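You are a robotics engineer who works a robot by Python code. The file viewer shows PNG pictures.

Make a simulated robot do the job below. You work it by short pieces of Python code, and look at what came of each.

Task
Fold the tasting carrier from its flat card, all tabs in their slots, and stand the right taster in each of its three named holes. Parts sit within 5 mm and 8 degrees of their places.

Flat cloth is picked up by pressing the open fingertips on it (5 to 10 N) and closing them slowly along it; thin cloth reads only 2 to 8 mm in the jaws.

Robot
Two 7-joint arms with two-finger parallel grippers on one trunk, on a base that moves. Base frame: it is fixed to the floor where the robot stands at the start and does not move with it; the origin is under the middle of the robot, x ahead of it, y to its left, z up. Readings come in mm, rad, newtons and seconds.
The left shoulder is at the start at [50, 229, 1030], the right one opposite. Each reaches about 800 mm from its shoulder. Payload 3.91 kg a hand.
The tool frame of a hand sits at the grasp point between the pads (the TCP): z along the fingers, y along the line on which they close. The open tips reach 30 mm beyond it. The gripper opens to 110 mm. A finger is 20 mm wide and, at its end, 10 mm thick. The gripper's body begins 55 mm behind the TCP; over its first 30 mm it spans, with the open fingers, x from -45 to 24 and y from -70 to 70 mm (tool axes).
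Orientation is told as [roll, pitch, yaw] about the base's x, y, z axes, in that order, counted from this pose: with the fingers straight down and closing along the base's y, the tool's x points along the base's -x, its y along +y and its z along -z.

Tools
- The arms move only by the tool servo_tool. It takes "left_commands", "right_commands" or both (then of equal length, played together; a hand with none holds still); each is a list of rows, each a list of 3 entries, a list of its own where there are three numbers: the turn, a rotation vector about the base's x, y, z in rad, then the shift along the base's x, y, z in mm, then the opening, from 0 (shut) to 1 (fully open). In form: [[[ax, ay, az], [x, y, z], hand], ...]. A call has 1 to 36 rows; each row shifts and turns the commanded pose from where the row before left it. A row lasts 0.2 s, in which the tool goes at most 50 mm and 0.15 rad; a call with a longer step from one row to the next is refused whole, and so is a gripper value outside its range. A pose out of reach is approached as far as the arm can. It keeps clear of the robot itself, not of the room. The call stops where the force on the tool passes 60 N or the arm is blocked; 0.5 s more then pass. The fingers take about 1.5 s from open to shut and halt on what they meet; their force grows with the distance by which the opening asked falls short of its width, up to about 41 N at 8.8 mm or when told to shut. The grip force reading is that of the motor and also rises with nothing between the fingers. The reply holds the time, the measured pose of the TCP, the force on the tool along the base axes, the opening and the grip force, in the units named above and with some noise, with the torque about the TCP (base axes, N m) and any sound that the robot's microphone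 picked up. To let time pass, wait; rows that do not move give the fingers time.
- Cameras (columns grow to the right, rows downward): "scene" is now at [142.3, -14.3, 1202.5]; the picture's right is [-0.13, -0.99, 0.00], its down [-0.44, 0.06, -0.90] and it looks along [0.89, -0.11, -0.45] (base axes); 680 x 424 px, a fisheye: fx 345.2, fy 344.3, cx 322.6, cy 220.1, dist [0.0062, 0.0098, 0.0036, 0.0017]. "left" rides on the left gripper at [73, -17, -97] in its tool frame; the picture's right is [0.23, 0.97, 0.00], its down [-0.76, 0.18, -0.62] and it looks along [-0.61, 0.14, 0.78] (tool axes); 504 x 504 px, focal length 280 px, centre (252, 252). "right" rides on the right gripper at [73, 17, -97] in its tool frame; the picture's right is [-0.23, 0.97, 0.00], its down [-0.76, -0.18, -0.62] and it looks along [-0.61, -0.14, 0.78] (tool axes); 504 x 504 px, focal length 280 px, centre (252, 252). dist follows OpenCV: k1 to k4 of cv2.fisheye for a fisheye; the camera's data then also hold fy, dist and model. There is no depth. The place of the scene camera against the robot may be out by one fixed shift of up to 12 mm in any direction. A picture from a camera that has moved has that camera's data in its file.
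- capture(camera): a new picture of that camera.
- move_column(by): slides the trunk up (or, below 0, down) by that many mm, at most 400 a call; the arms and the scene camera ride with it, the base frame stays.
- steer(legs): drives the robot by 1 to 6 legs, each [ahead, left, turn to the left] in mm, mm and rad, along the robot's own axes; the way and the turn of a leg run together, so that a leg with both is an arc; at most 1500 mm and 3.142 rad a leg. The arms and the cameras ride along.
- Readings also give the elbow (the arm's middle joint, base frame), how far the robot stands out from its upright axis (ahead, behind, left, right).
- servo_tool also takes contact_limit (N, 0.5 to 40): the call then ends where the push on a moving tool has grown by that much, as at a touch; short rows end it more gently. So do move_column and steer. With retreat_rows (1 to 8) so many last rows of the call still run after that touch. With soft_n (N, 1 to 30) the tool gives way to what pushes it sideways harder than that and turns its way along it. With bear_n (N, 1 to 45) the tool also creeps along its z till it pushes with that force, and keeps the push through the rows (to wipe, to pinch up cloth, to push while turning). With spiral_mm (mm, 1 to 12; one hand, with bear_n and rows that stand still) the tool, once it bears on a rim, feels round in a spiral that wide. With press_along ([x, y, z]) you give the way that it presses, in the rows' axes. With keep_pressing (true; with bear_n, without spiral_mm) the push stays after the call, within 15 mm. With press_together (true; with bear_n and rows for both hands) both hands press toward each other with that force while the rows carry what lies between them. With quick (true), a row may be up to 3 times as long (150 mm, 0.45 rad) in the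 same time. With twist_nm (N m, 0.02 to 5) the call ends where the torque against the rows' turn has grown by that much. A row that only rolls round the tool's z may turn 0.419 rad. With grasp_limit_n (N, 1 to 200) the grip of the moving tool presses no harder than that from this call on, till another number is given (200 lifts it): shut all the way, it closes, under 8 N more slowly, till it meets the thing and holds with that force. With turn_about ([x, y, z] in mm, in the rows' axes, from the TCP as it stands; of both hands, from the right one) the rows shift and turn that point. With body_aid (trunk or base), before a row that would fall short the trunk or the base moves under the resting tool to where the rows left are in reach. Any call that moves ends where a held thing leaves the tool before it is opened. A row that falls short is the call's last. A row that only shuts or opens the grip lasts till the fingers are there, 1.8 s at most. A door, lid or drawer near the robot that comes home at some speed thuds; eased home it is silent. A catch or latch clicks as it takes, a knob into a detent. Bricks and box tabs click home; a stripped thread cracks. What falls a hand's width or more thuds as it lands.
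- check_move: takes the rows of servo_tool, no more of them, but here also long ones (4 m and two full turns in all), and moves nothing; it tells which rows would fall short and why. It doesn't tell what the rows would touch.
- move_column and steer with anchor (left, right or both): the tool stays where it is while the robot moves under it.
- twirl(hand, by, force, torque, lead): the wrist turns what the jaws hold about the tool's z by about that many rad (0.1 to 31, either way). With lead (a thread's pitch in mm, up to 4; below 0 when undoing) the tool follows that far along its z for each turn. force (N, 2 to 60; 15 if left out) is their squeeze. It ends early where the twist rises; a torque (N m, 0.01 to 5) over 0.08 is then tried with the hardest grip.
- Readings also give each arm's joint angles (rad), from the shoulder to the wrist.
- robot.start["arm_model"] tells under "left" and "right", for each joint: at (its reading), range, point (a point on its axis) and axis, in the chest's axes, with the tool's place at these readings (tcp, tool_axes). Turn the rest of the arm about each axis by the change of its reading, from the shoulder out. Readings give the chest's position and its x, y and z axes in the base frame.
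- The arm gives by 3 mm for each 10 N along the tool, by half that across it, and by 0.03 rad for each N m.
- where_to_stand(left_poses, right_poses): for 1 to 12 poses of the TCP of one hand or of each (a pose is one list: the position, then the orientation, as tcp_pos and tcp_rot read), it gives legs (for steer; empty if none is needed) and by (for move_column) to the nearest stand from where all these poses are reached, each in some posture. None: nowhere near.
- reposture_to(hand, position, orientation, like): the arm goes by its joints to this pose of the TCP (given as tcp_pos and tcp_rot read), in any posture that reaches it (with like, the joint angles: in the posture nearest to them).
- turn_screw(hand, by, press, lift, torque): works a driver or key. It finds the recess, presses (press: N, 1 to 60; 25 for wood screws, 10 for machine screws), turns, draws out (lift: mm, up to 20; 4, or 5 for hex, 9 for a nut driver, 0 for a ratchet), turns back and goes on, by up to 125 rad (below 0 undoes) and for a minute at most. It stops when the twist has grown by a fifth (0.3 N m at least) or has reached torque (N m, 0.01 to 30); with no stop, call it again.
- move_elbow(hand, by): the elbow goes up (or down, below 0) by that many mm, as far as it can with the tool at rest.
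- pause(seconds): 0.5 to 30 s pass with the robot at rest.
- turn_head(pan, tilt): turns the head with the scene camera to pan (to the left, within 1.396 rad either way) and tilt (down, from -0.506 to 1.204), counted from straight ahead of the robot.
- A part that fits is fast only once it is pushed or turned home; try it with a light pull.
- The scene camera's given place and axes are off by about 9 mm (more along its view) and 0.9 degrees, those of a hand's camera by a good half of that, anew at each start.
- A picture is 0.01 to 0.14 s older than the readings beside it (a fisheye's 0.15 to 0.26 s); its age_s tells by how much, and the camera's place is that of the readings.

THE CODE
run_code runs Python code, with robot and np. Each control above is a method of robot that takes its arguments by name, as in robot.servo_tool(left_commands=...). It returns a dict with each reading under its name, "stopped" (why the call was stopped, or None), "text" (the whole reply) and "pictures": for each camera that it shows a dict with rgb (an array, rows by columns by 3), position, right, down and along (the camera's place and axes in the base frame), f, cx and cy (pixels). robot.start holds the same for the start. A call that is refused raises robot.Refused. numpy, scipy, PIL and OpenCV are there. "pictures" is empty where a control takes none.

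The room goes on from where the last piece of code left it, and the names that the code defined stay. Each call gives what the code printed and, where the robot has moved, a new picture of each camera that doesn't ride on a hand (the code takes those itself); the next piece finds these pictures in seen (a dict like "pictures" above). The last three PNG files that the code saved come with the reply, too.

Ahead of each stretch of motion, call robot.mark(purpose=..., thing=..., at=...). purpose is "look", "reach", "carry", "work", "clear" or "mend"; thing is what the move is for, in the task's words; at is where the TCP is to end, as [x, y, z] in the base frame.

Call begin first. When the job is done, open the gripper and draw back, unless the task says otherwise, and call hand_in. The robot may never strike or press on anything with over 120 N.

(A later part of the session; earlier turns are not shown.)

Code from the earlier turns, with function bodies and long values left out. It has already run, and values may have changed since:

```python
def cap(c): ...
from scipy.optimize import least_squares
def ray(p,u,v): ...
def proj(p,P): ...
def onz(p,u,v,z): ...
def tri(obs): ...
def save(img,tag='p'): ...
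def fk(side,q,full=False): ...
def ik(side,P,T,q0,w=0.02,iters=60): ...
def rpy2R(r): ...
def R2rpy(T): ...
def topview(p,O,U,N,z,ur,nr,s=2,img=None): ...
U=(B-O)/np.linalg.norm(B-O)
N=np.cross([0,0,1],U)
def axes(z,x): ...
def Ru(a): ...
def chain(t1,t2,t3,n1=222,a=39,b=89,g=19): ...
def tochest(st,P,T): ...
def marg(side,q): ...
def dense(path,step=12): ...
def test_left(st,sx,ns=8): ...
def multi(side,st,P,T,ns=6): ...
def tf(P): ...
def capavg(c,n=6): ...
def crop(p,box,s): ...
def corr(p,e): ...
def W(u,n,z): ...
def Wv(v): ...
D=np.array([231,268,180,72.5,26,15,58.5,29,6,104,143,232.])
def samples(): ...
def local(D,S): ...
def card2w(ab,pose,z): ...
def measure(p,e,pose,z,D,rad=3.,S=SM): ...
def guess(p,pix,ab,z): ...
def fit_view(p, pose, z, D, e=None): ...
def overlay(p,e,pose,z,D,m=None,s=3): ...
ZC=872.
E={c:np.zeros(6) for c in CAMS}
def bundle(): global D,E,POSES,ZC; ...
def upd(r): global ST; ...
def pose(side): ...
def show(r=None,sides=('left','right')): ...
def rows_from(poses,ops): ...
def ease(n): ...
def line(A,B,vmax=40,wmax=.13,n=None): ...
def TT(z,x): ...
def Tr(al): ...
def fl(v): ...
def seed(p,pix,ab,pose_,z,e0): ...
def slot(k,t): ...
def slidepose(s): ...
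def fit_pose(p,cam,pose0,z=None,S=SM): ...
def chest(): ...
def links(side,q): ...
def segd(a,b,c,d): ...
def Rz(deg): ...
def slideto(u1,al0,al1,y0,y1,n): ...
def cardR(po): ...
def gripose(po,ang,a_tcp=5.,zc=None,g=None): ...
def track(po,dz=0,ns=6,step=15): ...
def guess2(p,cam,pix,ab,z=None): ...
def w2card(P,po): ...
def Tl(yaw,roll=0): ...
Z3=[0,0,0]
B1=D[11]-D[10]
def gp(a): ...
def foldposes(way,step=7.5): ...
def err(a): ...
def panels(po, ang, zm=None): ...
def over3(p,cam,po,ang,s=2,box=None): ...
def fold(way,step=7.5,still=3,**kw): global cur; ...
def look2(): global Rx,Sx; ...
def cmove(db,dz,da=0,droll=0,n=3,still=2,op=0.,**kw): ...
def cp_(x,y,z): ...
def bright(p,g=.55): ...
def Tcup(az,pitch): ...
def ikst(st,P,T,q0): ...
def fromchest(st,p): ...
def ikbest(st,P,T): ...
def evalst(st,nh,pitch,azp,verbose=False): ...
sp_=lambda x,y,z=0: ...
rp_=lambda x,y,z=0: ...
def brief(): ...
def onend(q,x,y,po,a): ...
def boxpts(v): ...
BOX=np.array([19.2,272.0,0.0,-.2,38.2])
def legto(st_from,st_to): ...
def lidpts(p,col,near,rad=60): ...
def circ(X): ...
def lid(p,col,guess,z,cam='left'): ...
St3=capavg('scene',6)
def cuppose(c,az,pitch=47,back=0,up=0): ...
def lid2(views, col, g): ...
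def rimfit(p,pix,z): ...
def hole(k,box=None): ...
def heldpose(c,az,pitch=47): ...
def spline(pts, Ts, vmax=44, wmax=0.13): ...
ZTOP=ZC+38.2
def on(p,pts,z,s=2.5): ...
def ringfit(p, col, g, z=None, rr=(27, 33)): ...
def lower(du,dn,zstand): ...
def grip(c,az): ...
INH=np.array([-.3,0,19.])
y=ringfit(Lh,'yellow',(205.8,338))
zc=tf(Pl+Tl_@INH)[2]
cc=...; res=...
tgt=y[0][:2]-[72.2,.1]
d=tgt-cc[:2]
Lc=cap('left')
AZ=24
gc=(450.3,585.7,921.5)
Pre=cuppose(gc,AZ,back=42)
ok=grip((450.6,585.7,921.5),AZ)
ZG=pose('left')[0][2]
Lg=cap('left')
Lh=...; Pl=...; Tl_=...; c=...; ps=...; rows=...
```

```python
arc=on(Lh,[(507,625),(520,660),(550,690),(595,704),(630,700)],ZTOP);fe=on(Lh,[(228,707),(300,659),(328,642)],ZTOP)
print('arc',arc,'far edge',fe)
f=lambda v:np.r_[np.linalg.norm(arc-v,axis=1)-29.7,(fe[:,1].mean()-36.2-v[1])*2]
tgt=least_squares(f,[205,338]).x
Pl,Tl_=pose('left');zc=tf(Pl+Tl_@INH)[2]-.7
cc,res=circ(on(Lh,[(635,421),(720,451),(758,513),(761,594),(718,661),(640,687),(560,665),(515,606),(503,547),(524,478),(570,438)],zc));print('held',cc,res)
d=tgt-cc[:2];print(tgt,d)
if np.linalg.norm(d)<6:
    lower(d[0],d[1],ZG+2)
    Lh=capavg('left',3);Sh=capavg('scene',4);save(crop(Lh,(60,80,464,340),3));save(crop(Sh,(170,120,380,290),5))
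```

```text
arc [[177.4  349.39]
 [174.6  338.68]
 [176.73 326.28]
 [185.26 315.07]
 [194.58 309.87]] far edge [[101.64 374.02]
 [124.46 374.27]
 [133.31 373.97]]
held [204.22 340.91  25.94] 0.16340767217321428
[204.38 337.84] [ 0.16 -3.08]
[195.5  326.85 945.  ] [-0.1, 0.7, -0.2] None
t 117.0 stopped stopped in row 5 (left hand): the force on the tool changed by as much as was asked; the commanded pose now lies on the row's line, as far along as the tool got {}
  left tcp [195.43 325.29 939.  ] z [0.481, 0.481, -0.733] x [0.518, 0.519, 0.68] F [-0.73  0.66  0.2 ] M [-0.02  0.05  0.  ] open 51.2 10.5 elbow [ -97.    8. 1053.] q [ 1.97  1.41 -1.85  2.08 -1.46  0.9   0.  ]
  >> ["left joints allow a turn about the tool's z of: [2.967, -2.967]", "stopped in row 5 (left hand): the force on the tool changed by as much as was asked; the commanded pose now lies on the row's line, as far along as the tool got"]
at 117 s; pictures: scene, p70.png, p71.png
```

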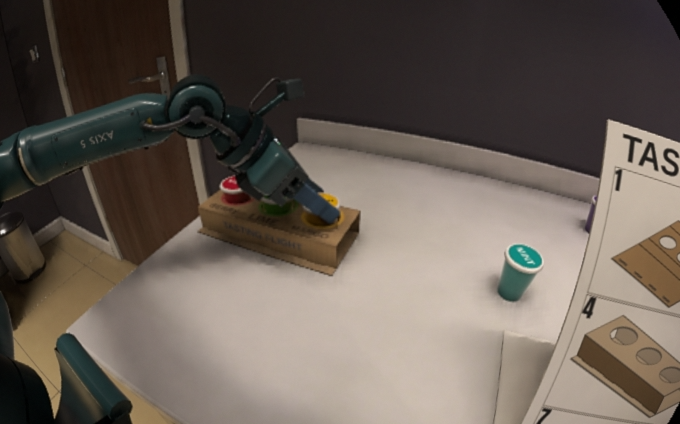

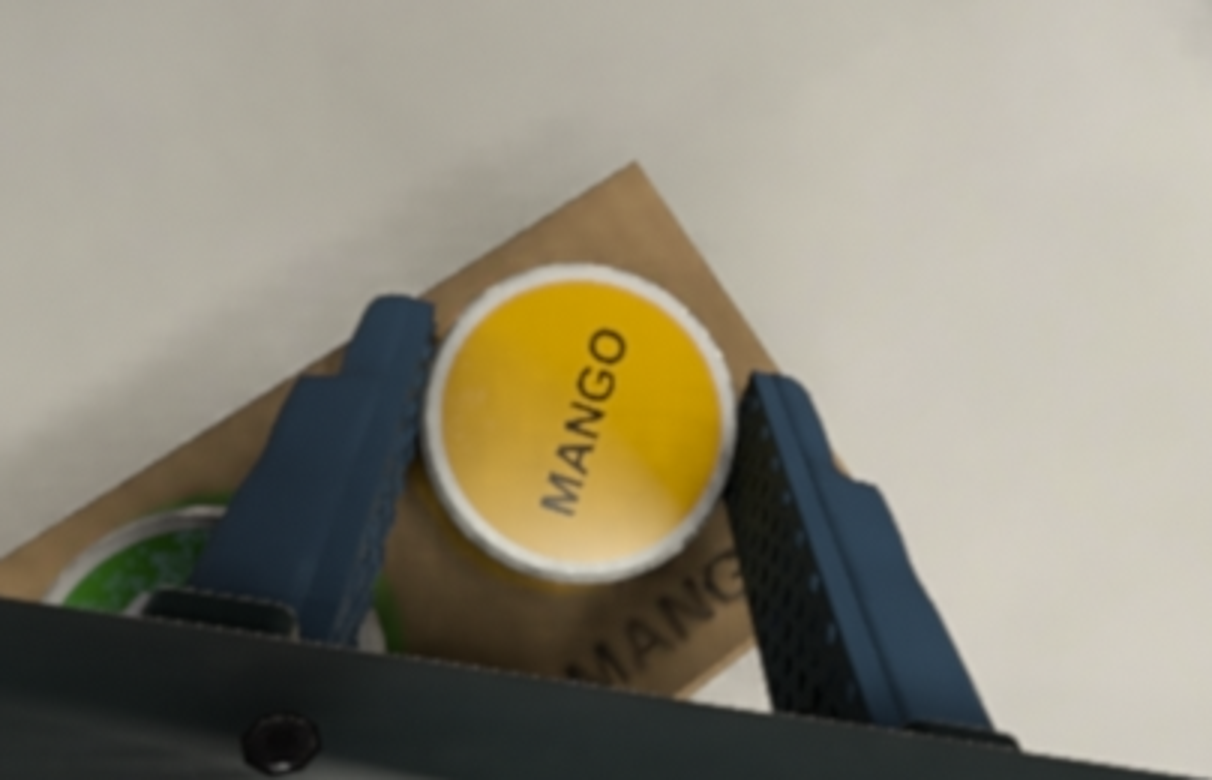

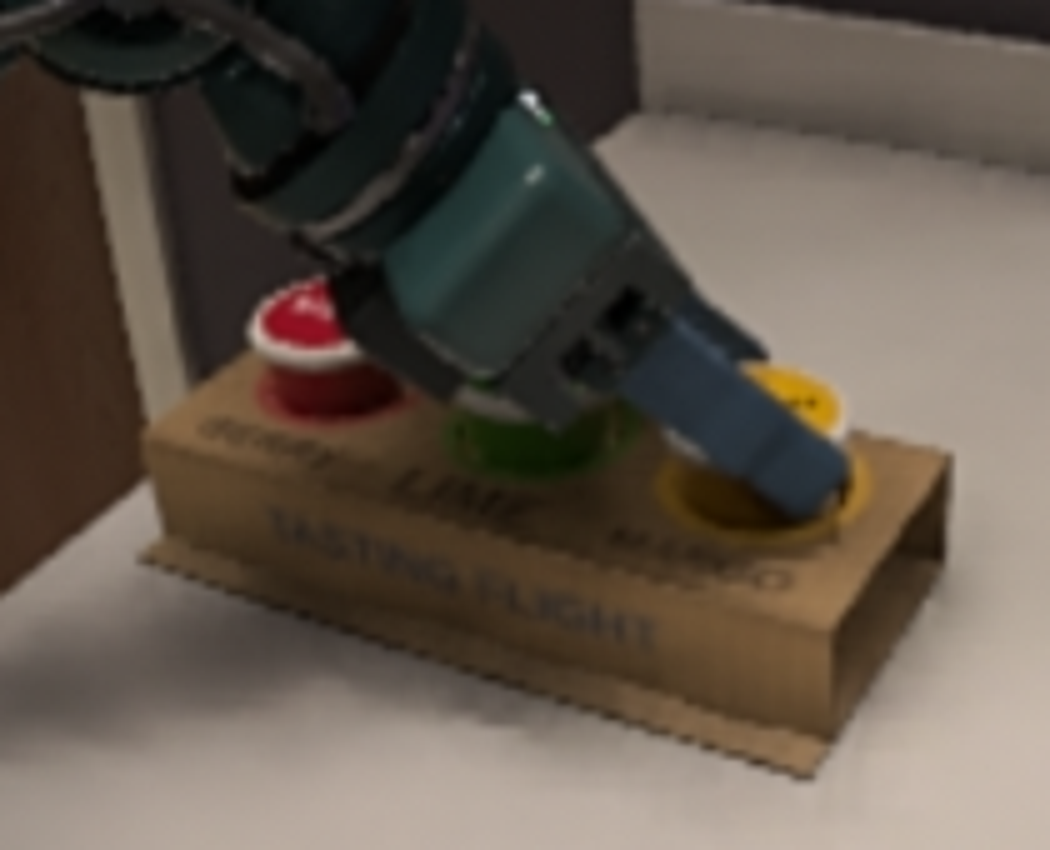

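```python
Pl,Tl_=pose('left');End=W(80,235,1045)
robot.mark(purpose='clear',thing='MANGO taster and the finished carrier',at=fl(End))
ps=spline([Pl+[0,0,38],Pl+[0,0,75],End-[0,0,10]+30*U+30*N,End],(Tl_,Tl_),vmax=40)
rows=[[Z3,Z3,.57],[Z3,[0,0,12],.57],[Z3,[0,0,26],.6]]+rows_from(ps[:1]+ps[2:],np.linspace(.7,1,len(ps)-2))+[[Z3,Z3,1.]]
c=robot.check_move(left_commands=rows);print(c['text'])
if 'every row' in c['text']:
    r=upd(robot.servo_tool(left_commands=rows));show()
    Lf=capavg('left',6);Sf=capavg('scene',8);save(crop(Lf,(120,0,460,270),4.5));save(crop(Sf,(180,150,380,290),7))
```

```text
every row is in reach
t 119.8 stopped None {}
  left tcp [  80.28  234.69 1044.8 ] z [0.488, 0.476, -0.732] x [0.513, 0.521, 0.682] F [-0.37  0.82 -0.3 ] M [ 0.03 -0.03 -0.01] open 109.7 0.1 elbow [-115.  -82. 1016.] q [ 2.16  1.75 -1.54  2.05 -1.15  1.43 -0.25]
  right tcp [ 622.13  123.1  1185.5 ] z [-0.341, 0.033, -0.939] x [-0.933, 0.109, 0.343] F [-0.58  0.07 -0.4 ] M [-0.    0.01  0.  ] open 39.8 0.1 elbow [ 893.  -49. 1213.] q [ 2.54  0.85 -1.68  1.74 -0.6   1.74 -0.46]
  >> ["left joints allow a turn about the tool's z of: [2.793, -3.142]"]
at 120 s; pictures: scene, p72.png, p73.png
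```

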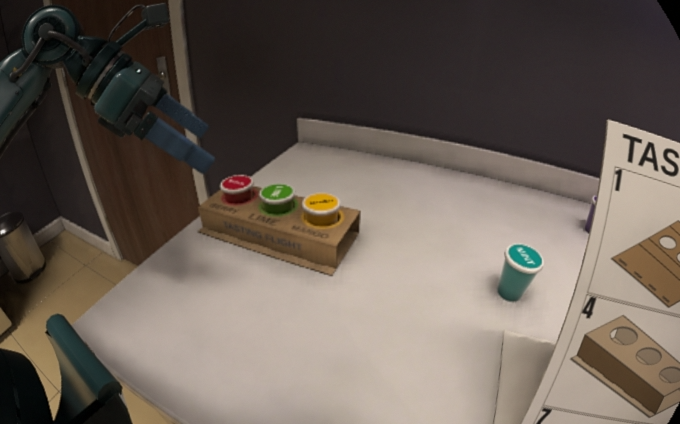

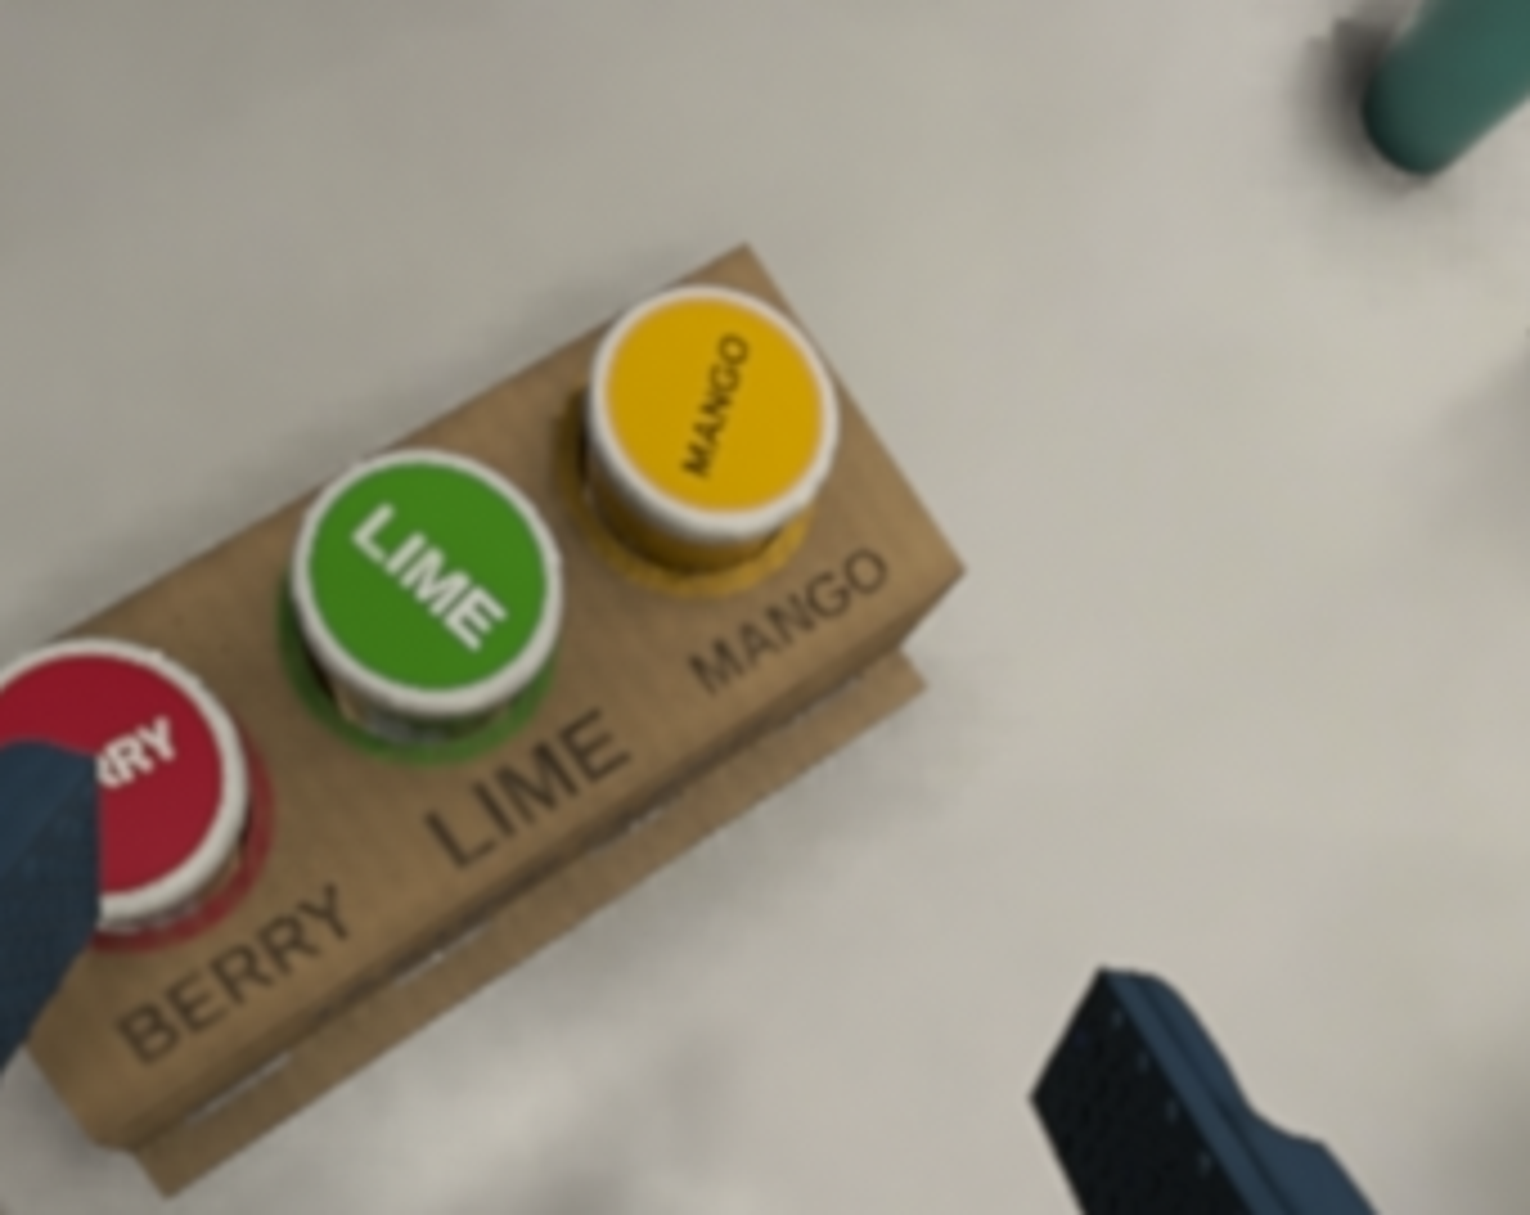

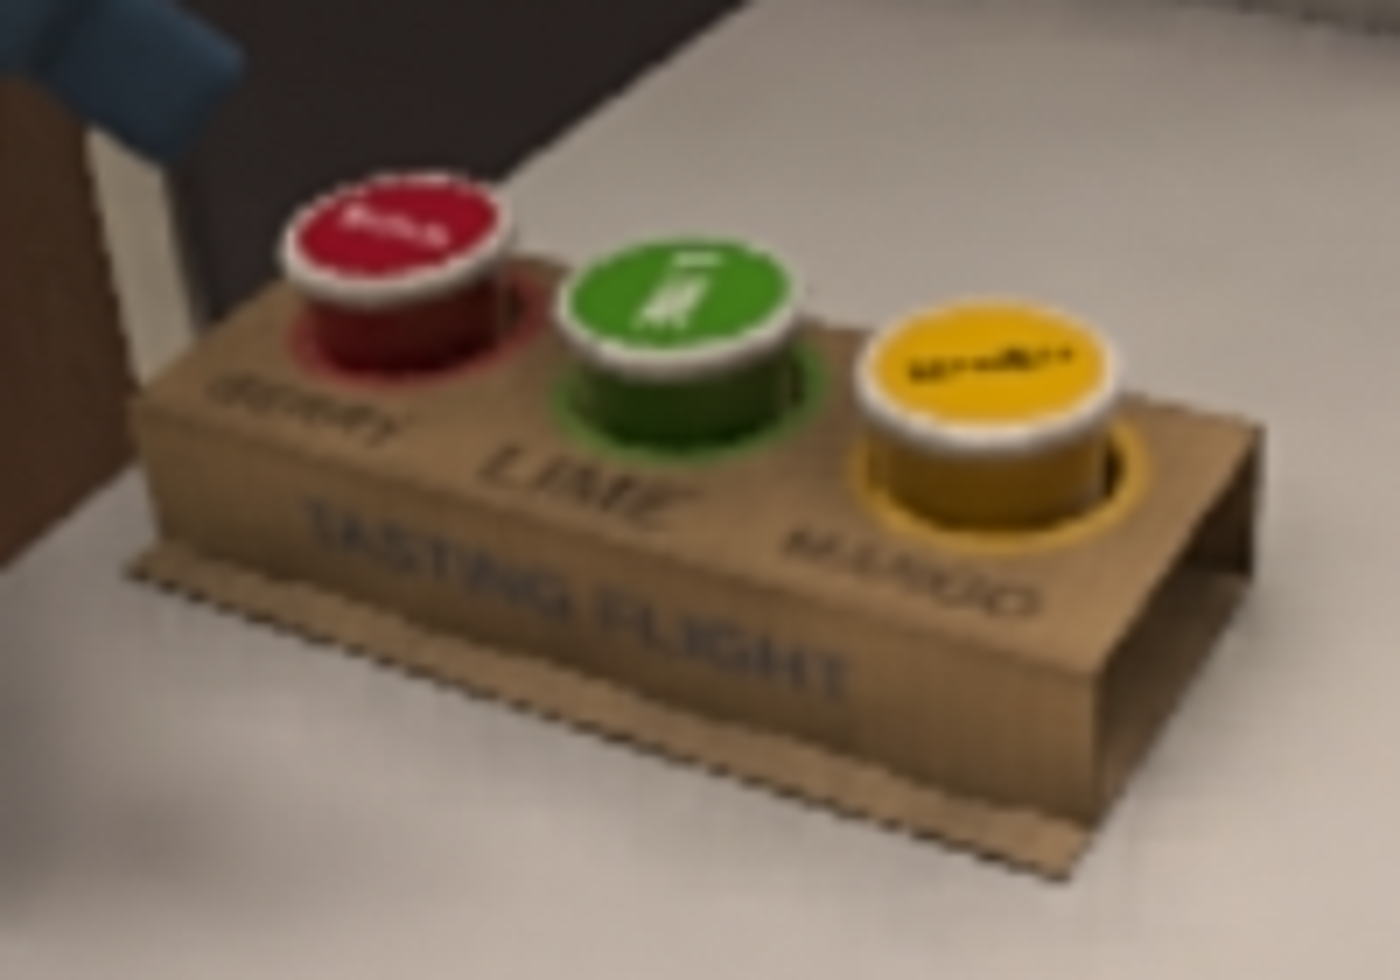

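```python
Lq=corr(Lf,E['left'])
def boxpts2(v):
    b=boxpts(v);b['w2r']=card2w(np.array([[D[0],D[9]-B1-.8]]),v[:3],ZC)[0];return b
ob={k:np.array(v)/4.5-.5+[120,0] for k,v in dict(c2r=(746,243),c3r=(966,570),w2r=(897,650),lipr=(928,686),lipl=(169,1199),c3l=(96,1143)).items()}
f=lambda v:np.concatenate([proj(Lq,boxpts2(v)[k])[0]-p for k,p in ob.items()])
rr=least_squares(f,BOX);print('u,n,yaw,lean,height',rr.x,abs(rr.fun).max())
for k,col in((-1,'red'),(0,'green'),(1,'yellow')):
    h=hole(k,rr.x);c,res=lid(Lf,col,h,926);print(col,'hole',h,'lid',c,'offset',np.linalg.norm(c[:2]-h).round(1))
print('teal lid',tf(onz(corr(Sf,E['scene']),523.5,255.5,924)),'before',tf(onz(corr(St3,E['scene']),523,254.5,924)))
```

```text
u,n,yaw,lean,height [ 18.71 272.33   0.02  -0.1   38.51] 0.6955079313000283
red hole [ 61.54 337.84] lid [ 60.31 336.98  21.03] offset 1.5
green hole [133.46 337.86] lid [133.96 336.53  20.9 ] offset 1.4
yellow hole [205.39 337.89] lid [204.13 336.34  21.33] offset 2.0
teal lid [474.21 329.58 924.  ] before [473.43 330.29 924.  ]
at 120 s; pictures: none, as the robot has not moved
```

Request:
hand_in()

```text
Handed in.
```

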